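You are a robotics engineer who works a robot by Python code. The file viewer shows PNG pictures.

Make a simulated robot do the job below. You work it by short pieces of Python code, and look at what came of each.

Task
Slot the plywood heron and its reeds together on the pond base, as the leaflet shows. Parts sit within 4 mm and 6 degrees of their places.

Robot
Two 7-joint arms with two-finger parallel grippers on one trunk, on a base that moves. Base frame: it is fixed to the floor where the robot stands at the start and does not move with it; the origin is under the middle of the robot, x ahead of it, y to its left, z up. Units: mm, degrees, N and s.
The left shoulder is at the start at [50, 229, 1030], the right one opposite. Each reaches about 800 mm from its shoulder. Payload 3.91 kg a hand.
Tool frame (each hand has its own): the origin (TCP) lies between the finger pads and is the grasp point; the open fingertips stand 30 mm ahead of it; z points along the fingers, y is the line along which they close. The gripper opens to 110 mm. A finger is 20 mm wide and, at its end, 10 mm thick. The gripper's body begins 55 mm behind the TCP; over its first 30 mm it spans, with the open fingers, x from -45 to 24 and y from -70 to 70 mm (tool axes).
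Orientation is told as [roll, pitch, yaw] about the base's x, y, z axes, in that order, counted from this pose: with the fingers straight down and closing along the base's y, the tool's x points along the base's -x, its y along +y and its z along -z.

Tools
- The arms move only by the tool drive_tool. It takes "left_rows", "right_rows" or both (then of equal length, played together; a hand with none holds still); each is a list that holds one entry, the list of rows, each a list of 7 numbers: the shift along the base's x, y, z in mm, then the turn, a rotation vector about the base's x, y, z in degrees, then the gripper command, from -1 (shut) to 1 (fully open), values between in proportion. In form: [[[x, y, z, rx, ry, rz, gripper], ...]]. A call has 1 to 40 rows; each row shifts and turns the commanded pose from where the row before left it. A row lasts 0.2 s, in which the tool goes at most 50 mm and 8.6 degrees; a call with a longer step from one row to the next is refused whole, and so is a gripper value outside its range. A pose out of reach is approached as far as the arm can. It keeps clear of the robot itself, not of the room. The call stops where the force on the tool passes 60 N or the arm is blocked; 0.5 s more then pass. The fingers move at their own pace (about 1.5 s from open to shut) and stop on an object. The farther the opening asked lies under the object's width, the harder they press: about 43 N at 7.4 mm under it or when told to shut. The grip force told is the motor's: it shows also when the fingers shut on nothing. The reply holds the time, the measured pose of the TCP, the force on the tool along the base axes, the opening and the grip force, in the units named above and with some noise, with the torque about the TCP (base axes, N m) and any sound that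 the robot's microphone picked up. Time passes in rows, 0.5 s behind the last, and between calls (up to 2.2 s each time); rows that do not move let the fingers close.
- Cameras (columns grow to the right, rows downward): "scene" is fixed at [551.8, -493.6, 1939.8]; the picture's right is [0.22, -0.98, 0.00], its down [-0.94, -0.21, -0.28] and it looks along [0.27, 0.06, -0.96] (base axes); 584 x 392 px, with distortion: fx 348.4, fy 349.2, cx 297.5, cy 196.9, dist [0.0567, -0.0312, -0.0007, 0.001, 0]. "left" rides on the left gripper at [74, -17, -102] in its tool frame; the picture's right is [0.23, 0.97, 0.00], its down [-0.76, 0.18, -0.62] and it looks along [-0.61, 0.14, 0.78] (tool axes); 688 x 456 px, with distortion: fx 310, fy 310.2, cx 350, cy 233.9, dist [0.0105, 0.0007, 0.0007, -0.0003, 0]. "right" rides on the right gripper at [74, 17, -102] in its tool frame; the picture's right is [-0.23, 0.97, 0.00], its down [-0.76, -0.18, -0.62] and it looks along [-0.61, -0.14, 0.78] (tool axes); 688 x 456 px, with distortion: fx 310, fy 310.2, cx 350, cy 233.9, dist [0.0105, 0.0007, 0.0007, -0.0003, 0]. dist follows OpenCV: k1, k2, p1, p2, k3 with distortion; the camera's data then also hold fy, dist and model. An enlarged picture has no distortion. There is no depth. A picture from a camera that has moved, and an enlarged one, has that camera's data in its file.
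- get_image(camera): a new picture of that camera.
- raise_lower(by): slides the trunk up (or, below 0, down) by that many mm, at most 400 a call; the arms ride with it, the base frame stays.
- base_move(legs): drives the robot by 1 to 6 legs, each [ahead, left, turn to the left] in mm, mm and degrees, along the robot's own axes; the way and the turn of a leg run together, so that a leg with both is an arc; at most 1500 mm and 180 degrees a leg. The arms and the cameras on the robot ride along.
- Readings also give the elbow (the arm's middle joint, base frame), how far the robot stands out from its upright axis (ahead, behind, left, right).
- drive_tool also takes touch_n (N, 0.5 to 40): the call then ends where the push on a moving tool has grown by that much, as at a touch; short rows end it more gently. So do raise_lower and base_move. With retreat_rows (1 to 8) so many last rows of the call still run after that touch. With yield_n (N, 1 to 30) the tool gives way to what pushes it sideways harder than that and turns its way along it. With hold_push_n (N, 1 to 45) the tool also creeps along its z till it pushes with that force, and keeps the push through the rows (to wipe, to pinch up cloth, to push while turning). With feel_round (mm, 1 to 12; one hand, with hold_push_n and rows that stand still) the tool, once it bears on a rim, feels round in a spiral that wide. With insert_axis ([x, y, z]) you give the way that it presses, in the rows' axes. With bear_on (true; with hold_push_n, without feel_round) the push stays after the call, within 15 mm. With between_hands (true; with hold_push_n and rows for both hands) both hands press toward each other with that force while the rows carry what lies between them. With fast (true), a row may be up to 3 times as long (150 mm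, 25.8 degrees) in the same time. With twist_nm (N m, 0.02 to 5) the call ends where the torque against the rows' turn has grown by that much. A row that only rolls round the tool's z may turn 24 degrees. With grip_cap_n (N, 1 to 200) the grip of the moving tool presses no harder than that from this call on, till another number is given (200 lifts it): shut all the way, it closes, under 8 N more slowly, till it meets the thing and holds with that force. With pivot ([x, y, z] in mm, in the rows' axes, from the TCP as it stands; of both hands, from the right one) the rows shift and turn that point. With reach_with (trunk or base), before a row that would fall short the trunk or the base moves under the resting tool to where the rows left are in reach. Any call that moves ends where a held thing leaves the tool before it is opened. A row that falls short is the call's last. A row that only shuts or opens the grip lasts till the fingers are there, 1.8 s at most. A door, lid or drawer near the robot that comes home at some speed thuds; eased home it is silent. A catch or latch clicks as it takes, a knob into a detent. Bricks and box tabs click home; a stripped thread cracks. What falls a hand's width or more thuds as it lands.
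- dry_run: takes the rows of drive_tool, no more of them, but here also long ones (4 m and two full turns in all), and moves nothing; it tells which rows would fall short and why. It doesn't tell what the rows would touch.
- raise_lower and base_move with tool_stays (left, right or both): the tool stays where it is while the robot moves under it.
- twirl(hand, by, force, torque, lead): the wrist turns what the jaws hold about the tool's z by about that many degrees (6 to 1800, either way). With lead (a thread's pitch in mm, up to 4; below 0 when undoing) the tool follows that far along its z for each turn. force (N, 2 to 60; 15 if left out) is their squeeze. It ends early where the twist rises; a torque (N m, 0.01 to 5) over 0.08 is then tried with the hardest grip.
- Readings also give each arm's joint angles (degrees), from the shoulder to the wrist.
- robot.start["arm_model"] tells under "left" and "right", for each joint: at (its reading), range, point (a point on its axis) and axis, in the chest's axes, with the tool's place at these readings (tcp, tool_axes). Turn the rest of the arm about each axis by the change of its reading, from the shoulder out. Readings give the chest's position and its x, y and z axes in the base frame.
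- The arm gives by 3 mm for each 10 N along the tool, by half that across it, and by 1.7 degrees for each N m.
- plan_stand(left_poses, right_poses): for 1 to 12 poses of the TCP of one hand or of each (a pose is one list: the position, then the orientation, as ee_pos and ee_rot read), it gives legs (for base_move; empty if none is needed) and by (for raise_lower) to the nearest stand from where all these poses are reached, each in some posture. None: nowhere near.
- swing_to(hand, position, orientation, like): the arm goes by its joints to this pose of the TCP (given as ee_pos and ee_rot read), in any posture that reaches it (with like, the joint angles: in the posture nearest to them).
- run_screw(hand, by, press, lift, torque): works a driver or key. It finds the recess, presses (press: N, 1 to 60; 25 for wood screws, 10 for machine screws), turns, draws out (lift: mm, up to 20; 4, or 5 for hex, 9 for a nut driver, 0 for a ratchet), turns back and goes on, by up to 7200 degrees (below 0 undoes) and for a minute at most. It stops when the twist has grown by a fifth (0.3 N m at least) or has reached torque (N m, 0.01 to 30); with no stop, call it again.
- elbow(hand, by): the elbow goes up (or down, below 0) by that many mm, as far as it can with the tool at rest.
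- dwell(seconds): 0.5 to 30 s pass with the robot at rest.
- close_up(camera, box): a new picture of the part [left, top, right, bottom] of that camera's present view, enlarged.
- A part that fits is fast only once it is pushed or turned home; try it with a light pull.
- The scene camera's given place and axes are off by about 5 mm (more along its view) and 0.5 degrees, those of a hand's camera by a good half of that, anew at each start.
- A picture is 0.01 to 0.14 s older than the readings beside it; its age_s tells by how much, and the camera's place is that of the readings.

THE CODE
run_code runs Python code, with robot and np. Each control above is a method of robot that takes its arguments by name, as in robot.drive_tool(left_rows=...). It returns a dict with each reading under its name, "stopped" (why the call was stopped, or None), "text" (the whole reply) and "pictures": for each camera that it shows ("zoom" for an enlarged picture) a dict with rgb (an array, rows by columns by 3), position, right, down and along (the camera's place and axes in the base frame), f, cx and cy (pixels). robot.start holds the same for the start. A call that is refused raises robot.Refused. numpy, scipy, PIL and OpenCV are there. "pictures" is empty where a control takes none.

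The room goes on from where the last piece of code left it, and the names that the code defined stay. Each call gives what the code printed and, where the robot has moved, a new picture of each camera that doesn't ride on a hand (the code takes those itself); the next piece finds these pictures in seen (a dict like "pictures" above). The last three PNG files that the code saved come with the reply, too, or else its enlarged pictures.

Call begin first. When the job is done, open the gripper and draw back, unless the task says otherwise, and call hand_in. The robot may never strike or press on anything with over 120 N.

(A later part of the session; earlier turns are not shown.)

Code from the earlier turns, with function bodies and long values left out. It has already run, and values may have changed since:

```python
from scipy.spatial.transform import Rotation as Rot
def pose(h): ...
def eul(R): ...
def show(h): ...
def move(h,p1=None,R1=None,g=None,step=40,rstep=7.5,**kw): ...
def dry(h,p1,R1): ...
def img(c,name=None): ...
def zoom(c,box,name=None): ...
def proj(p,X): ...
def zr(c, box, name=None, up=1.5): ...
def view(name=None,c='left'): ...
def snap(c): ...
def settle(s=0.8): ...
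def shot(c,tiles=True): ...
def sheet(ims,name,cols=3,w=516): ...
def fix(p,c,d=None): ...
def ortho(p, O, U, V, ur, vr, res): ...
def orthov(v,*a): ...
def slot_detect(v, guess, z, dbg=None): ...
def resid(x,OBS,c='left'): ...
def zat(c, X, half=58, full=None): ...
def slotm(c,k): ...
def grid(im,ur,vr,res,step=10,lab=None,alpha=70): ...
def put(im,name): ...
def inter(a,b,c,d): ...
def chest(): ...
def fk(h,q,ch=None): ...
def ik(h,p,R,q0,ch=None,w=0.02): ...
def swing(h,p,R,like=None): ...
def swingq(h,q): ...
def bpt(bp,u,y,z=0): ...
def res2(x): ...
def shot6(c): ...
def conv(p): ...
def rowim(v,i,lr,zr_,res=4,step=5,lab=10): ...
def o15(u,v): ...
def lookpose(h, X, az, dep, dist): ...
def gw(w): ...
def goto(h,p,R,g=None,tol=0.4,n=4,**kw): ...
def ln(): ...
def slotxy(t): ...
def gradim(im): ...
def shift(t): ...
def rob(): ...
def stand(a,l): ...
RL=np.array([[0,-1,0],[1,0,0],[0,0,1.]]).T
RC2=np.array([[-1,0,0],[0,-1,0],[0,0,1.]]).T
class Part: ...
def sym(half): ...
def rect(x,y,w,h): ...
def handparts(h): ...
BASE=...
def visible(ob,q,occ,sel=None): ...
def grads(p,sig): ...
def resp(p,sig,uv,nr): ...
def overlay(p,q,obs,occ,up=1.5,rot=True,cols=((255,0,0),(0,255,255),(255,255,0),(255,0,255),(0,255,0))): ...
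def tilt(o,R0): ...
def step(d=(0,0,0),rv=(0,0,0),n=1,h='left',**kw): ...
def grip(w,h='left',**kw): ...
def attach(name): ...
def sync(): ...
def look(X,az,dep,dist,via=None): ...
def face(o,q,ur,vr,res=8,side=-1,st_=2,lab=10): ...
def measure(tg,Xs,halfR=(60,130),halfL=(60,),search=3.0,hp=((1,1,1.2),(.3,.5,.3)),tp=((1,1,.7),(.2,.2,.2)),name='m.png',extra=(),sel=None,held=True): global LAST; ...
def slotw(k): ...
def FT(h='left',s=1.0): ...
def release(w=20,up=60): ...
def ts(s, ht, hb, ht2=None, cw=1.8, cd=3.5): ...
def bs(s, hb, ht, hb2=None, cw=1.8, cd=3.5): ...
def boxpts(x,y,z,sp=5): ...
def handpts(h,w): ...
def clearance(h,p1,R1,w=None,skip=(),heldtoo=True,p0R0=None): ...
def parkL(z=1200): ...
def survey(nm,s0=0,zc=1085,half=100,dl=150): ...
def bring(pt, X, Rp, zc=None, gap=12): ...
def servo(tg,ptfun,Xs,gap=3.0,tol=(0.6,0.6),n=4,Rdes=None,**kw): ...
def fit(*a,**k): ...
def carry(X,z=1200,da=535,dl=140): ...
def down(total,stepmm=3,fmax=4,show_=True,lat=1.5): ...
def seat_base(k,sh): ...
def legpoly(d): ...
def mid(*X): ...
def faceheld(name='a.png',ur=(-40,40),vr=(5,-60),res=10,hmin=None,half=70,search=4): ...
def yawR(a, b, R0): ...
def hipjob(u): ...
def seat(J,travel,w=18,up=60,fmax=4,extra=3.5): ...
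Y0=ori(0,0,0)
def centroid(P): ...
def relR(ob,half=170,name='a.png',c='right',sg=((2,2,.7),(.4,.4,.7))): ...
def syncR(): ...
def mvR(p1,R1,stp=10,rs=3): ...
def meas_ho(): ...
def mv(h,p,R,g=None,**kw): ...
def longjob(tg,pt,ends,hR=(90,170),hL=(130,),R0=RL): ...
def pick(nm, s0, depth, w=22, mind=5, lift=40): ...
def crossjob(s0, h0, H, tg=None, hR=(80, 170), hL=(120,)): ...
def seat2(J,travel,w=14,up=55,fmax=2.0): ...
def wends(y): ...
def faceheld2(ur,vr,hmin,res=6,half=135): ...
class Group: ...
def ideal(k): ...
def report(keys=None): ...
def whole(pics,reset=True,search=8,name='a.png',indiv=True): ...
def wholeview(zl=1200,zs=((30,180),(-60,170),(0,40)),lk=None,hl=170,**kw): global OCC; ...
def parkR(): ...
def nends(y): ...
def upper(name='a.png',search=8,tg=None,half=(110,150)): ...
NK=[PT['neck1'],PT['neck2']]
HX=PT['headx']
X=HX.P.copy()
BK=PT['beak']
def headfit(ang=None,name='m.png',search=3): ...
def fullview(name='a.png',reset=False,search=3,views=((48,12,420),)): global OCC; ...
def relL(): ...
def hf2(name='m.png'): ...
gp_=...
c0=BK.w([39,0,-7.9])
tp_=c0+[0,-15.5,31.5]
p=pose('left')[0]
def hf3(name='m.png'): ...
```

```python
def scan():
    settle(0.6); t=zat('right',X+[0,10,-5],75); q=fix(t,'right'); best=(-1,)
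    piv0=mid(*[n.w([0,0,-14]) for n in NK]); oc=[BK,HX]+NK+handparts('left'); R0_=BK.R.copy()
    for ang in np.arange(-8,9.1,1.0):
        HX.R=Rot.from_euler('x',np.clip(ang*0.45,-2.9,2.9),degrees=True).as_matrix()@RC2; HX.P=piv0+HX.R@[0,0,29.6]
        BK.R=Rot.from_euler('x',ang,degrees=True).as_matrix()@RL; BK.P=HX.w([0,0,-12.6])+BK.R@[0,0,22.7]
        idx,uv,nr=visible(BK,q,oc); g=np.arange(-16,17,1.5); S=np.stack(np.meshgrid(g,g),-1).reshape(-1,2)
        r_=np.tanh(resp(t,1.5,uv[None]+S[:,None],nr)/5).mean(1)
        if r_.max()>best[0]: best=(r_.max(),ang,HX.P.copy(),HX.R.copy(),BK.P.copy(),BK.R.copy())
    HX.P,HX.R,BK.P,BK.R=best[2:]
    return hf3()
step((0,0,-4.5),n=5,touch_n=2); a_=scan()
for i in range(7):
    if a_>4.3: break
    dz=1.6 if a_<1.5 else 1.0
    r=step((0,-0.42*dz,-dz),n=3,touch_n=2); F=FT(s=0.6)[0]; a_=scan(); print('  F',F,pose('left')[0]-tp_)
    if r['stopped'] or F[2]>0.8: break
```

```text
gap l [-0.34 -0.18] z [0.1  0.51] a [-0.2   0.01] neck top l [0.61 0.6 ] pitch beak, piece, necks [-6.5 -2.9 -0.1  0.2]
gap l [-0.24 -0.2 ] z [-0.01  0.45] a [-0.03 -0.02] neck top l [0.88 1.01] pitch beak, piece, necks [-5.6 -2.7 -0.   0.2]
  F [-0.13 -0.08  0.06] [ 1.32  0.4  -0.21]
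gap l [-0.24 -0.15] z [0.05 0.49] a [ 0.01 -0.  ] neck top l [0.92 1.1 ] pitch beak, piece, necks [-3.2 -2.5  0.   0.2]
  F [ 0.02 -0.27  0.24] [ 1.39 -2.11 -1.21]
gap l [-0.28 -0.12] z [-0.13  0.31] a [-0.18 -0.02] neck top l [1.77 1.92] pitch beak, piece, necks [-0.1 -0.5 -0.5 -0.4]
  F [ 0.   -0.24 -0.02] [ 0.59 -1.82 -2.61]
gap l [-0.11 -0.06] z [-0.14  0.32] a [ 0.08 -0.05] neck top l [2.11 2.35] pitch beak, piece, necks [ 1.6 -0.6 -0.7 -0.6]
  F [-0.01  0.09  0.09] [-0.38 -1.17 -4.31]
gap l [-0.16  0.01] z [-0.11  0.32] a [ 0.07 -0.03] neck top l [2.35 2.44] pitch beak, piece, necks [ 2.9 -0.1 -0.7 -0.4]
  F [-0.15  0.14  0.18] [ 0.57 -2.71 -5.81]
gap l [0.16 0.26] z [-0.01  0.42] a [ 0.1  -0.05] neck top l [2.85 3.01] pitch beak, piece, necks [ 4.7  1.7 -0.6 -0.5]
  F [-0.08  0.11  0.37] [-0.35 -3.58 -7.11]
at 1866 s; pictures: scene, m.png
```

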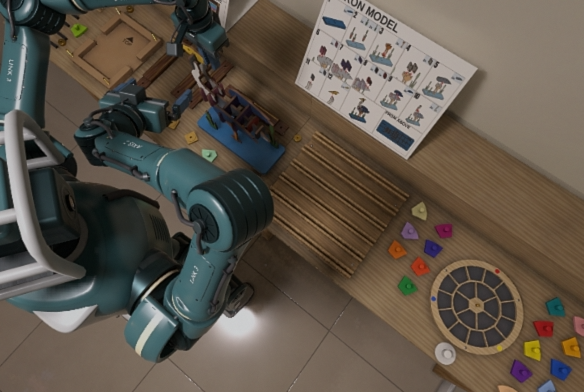

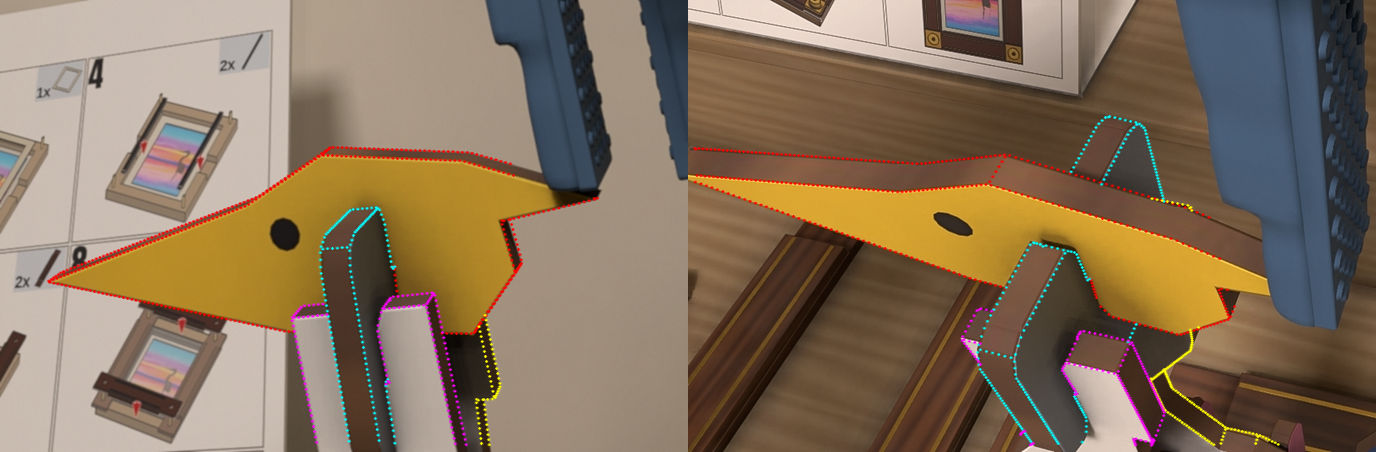

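```python
step((0,-1.8,0),n=6); a_=scan()
for i in range(7):
    nl=np.mean([n.P[1]-BASE.P[1]-70 for n in NK])
    r=step((0,float(np.clip(0.5-0.6*(nl-0.8),-0.6,0.9)),1.6),n=6); a_=scan()
    print('  ',pose('left')[0]-tp_)
settle(8); scan()
```

```text
gap l [0.23 0.31] z [-0.12  0.31] a [0.2  0.06] neck top l [2.24 2.54] pitch beak, piece, necks [ 3.   0.1  0.  -0.1]
gap l [0.2  0.26] z [-0.04  0.32] a [ 0.08 -0.01] neck top l [1.94 2.12] pitch beak, piece, necks [1.2 1.  0.1 0.2]
   [ 0.31 -5.7  -5.11]
gap l [0.12 0.19] z [-0.23  0.3 ] a [ 0.05 -0.09] neck top l [1.64 1.81] pitch beak, piece, necks [-2.4 -0.1 -0.   0.2]
   [-0.09 -7.21 -3.01]
gap l [0.06 0.19] z [-0.17  0.3 ] a [ 0.07 -0.06] neck top l [1.68 1.82] pitch beak, piece, necks [-3.7 -0.3 -0.   0.2]
   [ 1.16 -5.64 -1.51]
gap l [0.06 0.19] z [-0.14  0.31] a [-0.04 -0.07] neck top l [1.46 1.61] pitch beak, piece, necks [-3.7 -0.3 -0.   0.2]
   [ 0.71 -7.5   1.39]
gap l [0.04 0.18] z [-0.2  0.3] a [ 0.   -0.07] neck top l [1.23 1.35] pitch beak, piece, necks [-3.7 -0.3 -0.1  0.2]
   [ 0.12 -7.67  1.29]
gap l [0.07 0.19] z [-0.14  0.3 ] a [ 0.06 -0.05] neck top l [1.46 1.63] pitch beak, piece, necks [-3.7 -0.2  0.   0.2]
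   [-0.68 -5.72  4.39]
gap l [0.12 0.21] z [-0.14  0.31] a [-0.2  -0.05] neck top l [1.18 1.36] pitch beak, piece, necks [-3.7 -0.2  0.   0.2]
   [ 0.63 -7.1   5.49]
gap l [0.1 0.2] z [-0.11  0.32] a [-0.32 -0.05] neck top l [1.05 1.23] pitch beak, piece, necks [-3.7 -0.3  0.   0.2]
at 1896 s; pictures: scene, m.png
```

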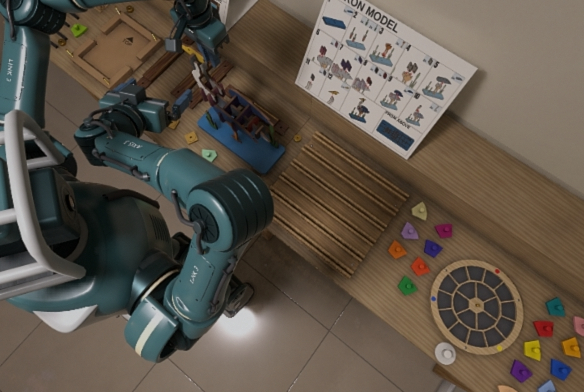

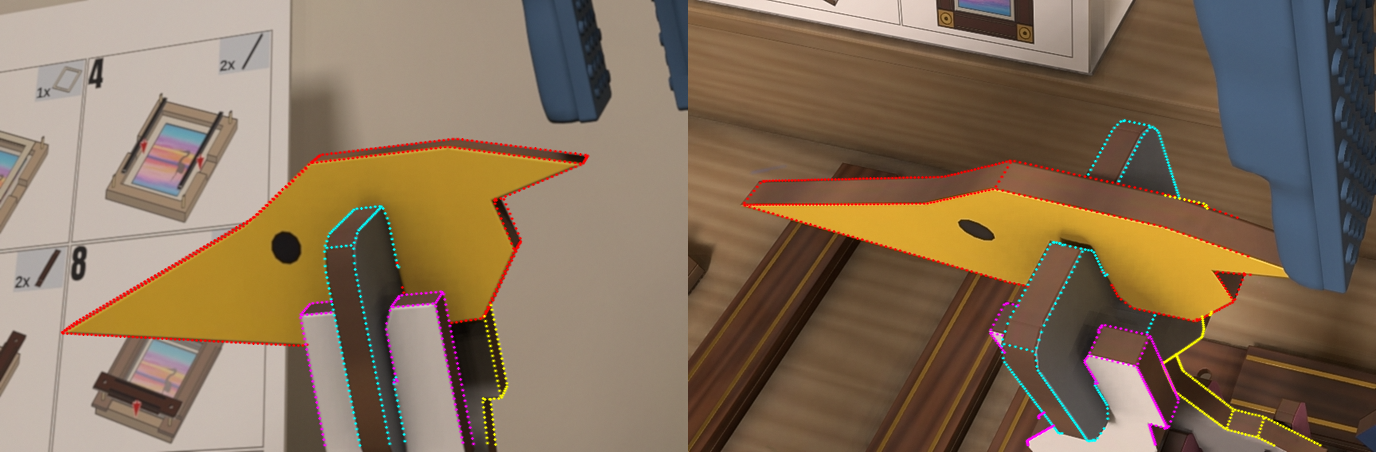

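```python
show('left'); show('right')
import inspect
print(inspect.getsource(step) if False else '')
r=step((0,0,45),n=9,h='left')
show('left')
print(rob())
```

```text
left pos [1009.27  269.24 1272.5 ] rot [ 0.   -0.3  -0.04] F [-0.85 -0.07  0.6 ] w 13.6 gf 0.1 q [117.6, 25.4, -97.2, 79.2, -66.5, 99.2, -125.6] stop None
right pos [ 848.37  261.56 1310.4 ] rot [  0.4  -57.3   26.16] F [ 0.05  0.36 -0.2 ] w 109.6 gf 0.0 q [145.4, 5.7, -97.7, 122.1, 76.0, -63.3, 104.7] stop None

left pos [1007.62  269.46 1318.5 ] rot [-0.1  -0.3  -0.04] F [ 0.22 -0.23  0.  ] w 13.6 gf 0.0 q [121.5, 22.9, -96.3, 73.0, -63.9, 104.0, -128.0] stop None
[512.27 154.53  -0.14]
at 1898 s; pictures: scene
```

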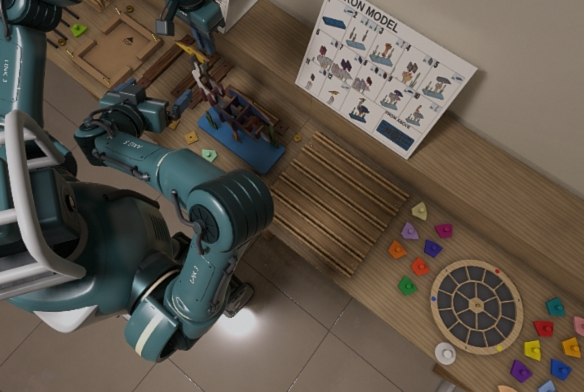

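```python
r=step((0,0,25),n=5,h='left')
grip(110,'left')
show('left')
robot.dwell(seconds=20)
try:
    print(scan())
except Exception as e:
    print('scan err',e)
try:
    print(hf2())
except Exception as e:
    print('hf2 err',e)
from PIL import Image
for c in ('left','right'):
    p=robot.get_image(camera=c)['pictures'][c]
    Image.fromarray(p['rgb']).save(f'/tmp/fin_{c}.png')
```

```text
left pos [1010.03  269.49 1342.9 ] rot [ 0.   -0.3  -0.04] F [-0.27  0.1  -1.  ] w 109.5 gf 0.0 q [123.2, 21.2, -95.2, 68.6, -63.3, 107.2, -129.7] stop None
gap l [0.3  0.25] z [-0.17  0.33] a [-0.04 -0.06] neck top l [1.18 1.46] pitch beak, piece, necks [-3.7 -0.1  0.1  0.2]
-3.723959634384839
gap l [0.28 0.26] z [-0.09  0.34] a [-0.01 -0.05] neck top l [1.22 1.51] pitch beak, piece, necks [-3.7 -0.   0.1  0.2]
[array([-0.01,  0.28, -0.09]), array([-0.05,  0.26,  0.34])]
at 1923 s; pictures: scene, m.png, fin_left.png, fin_right.png
```

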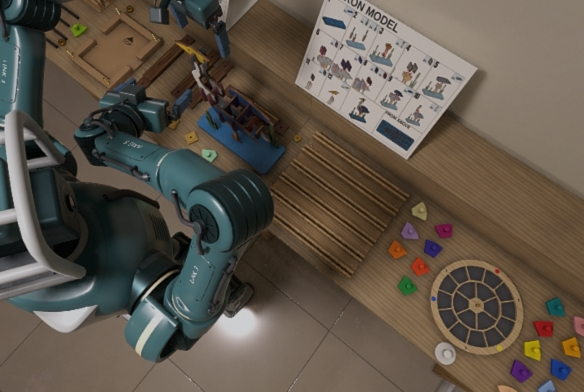

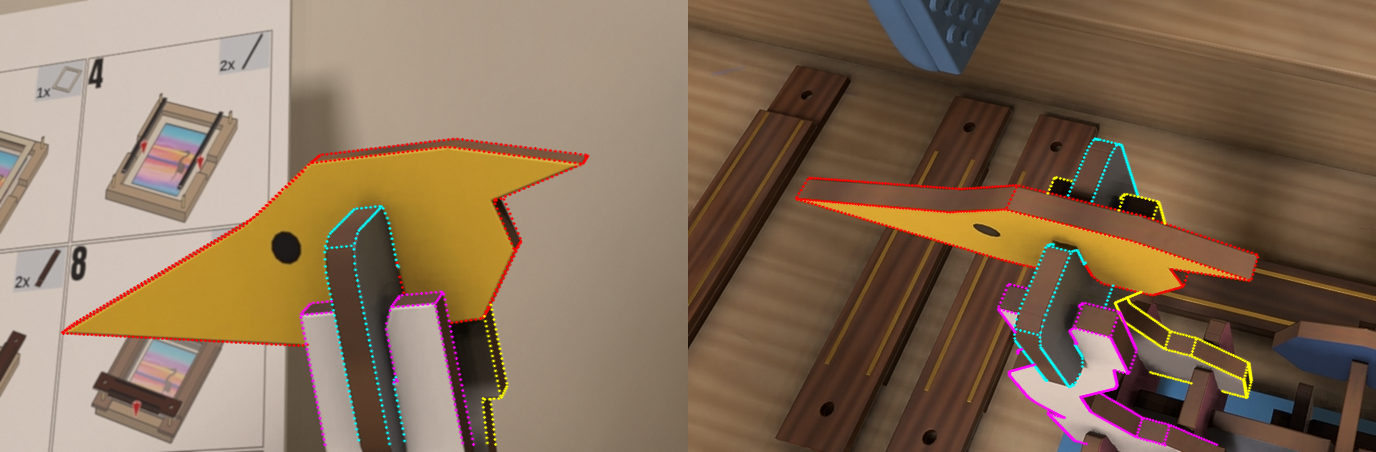

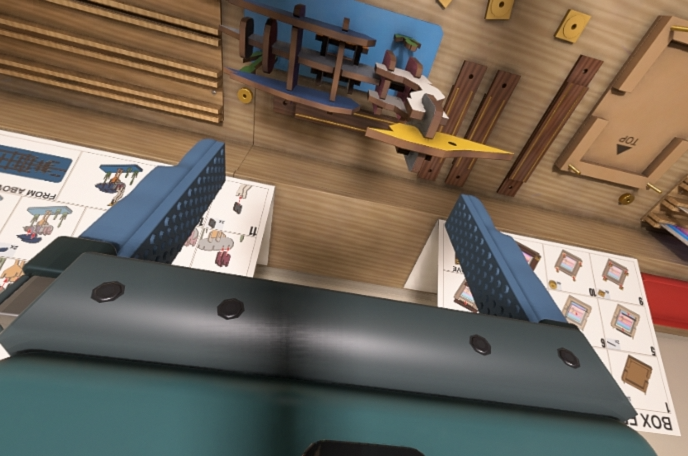

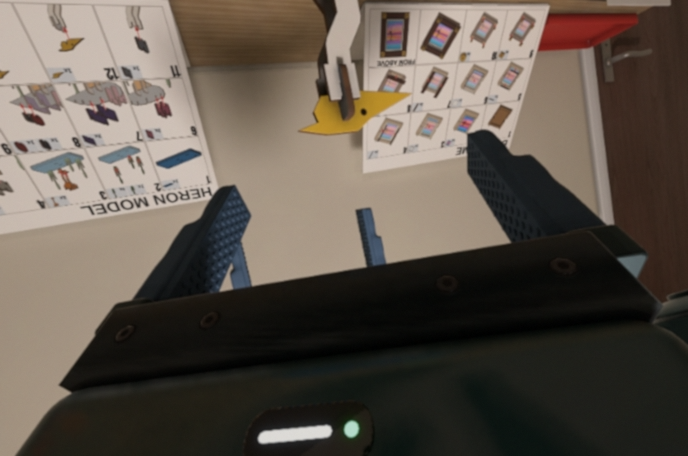

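```python
parkR()
show('right')
mv('left',[rob()[0]+380,rob()[1]+230,1345],Y0)
show('left')
```

```text
right pos [ 899.13   44.64 1239.8 ] rot [  0.2  -22.1   44.76] F [ 0.31 -0.19 -0.3 ] w 109.6 gf 0.0 q [130.0, 46.7, -105.7, 123.2, 109.8, -68.2, 29.2] stop None
left pos [ 893.84  382.95 1344.4 ] rot [-0.    0.1   0.36] F [ 0.38 -0.82 -0.7 ] w 109.5 gf 0.0 q [135.7, 49.0, -99.7, 100.8, -55.2, 108.6, -124.3] stop None
at 1926 s; pictures: scene
```

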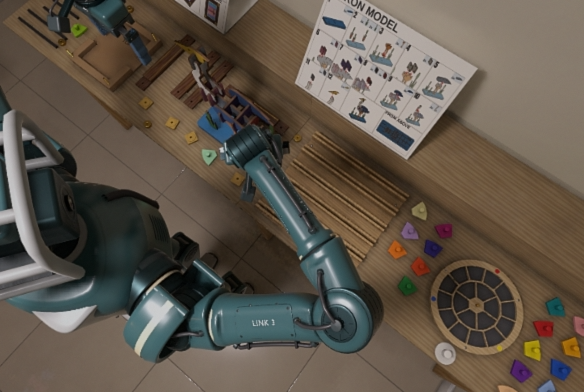

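```python
r=robot.base_move(legs=[[-120,0,0]])
print(r['stopped'], r['text'][-400:])
robot.dwell(seconds=10)
show('left'); show('right')
z=robot.close_up(camera='scene',box=[150,20,330,190])['pictures']['zoom']
Image.fromarray(z['rgb']).save('/tmp/fin_scene.png')
for c in ('left','right'):
    p=robot.get_image(camera=c)['pictures'][c]
    Image.fromarray(p['rgb']).save(f'/tmp/fin_{c}.png')
```

```text
None t_grip_width: 109.6
right_grasp_force: 0.0
right_joint angles: [130.9, 46.4, -106.7, 123.1, 110.2, -67.5, 29.1]
right_elbow: [441.1, -522.5, 1418.6]
trunk travel left (down, up): [-495.0, 8.0]
robot x, y, heading: [423.7, -24.7, -25.3]
stands out: [445.0, 295.0, 516.0, 506.0]
chest position: [423.0, -25.9, 1274.9]
chest axes: [[0.9042, -0.427, 0.0008], [0.427, 0.9042, 0.0], [-0.0007, 0.0003, 1.0]]
left pos [ 893.84  382.95 1344.4 ] rot [-0.    0.1   0.36] F [ 0.38 -0.82 -0.7 ] w 109.5 gf 0.0 q [135.7, 49.0, -99.7, 100.8, -55.2, 108.6, -124.3] stop None
right pos [ 899.26   44.6  1239.5 ] rot [  0.2  -22.1   44.76] F [ 0.09  0.04 -0.2 ] w 109.6 gf 0.0 q [130.9, 46.4, -106.7, 123.2, 110.2, -67.5, 29.1] stop None
at 1938 s; pictures: scene, fin_scene.png, fin_left.png, fin_right.png
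```

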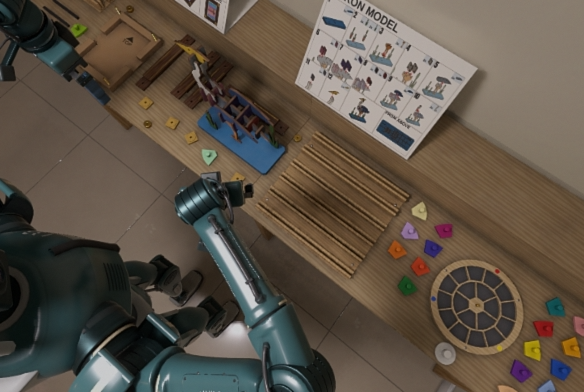

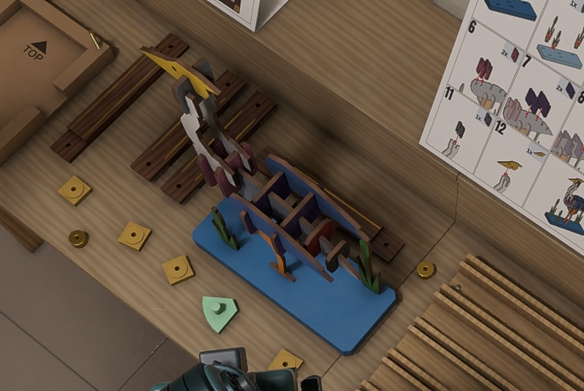

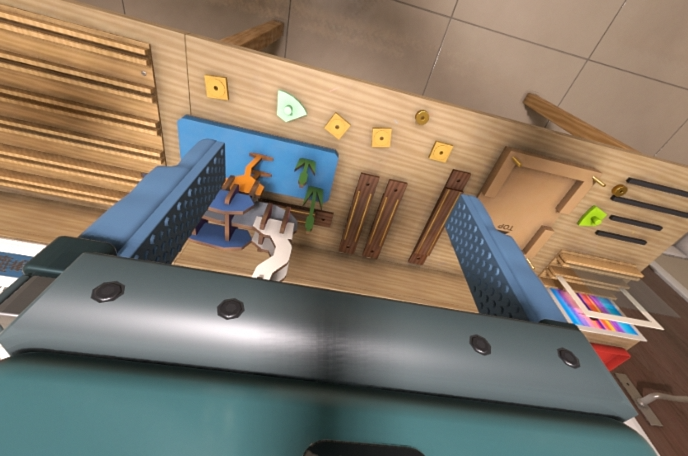

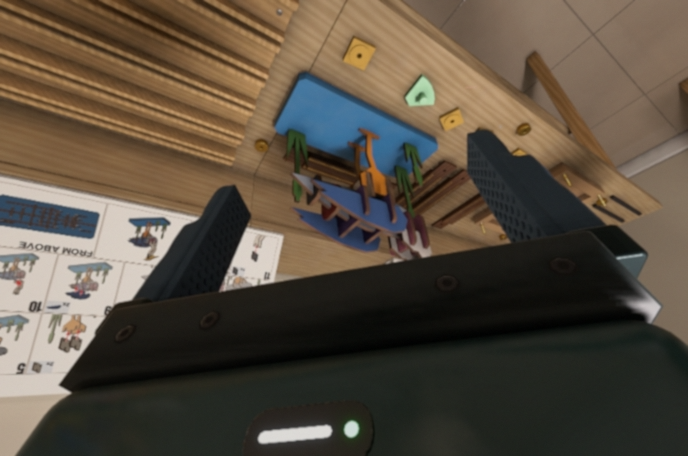

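Request:
hand_in()

```text
Handed in.
```

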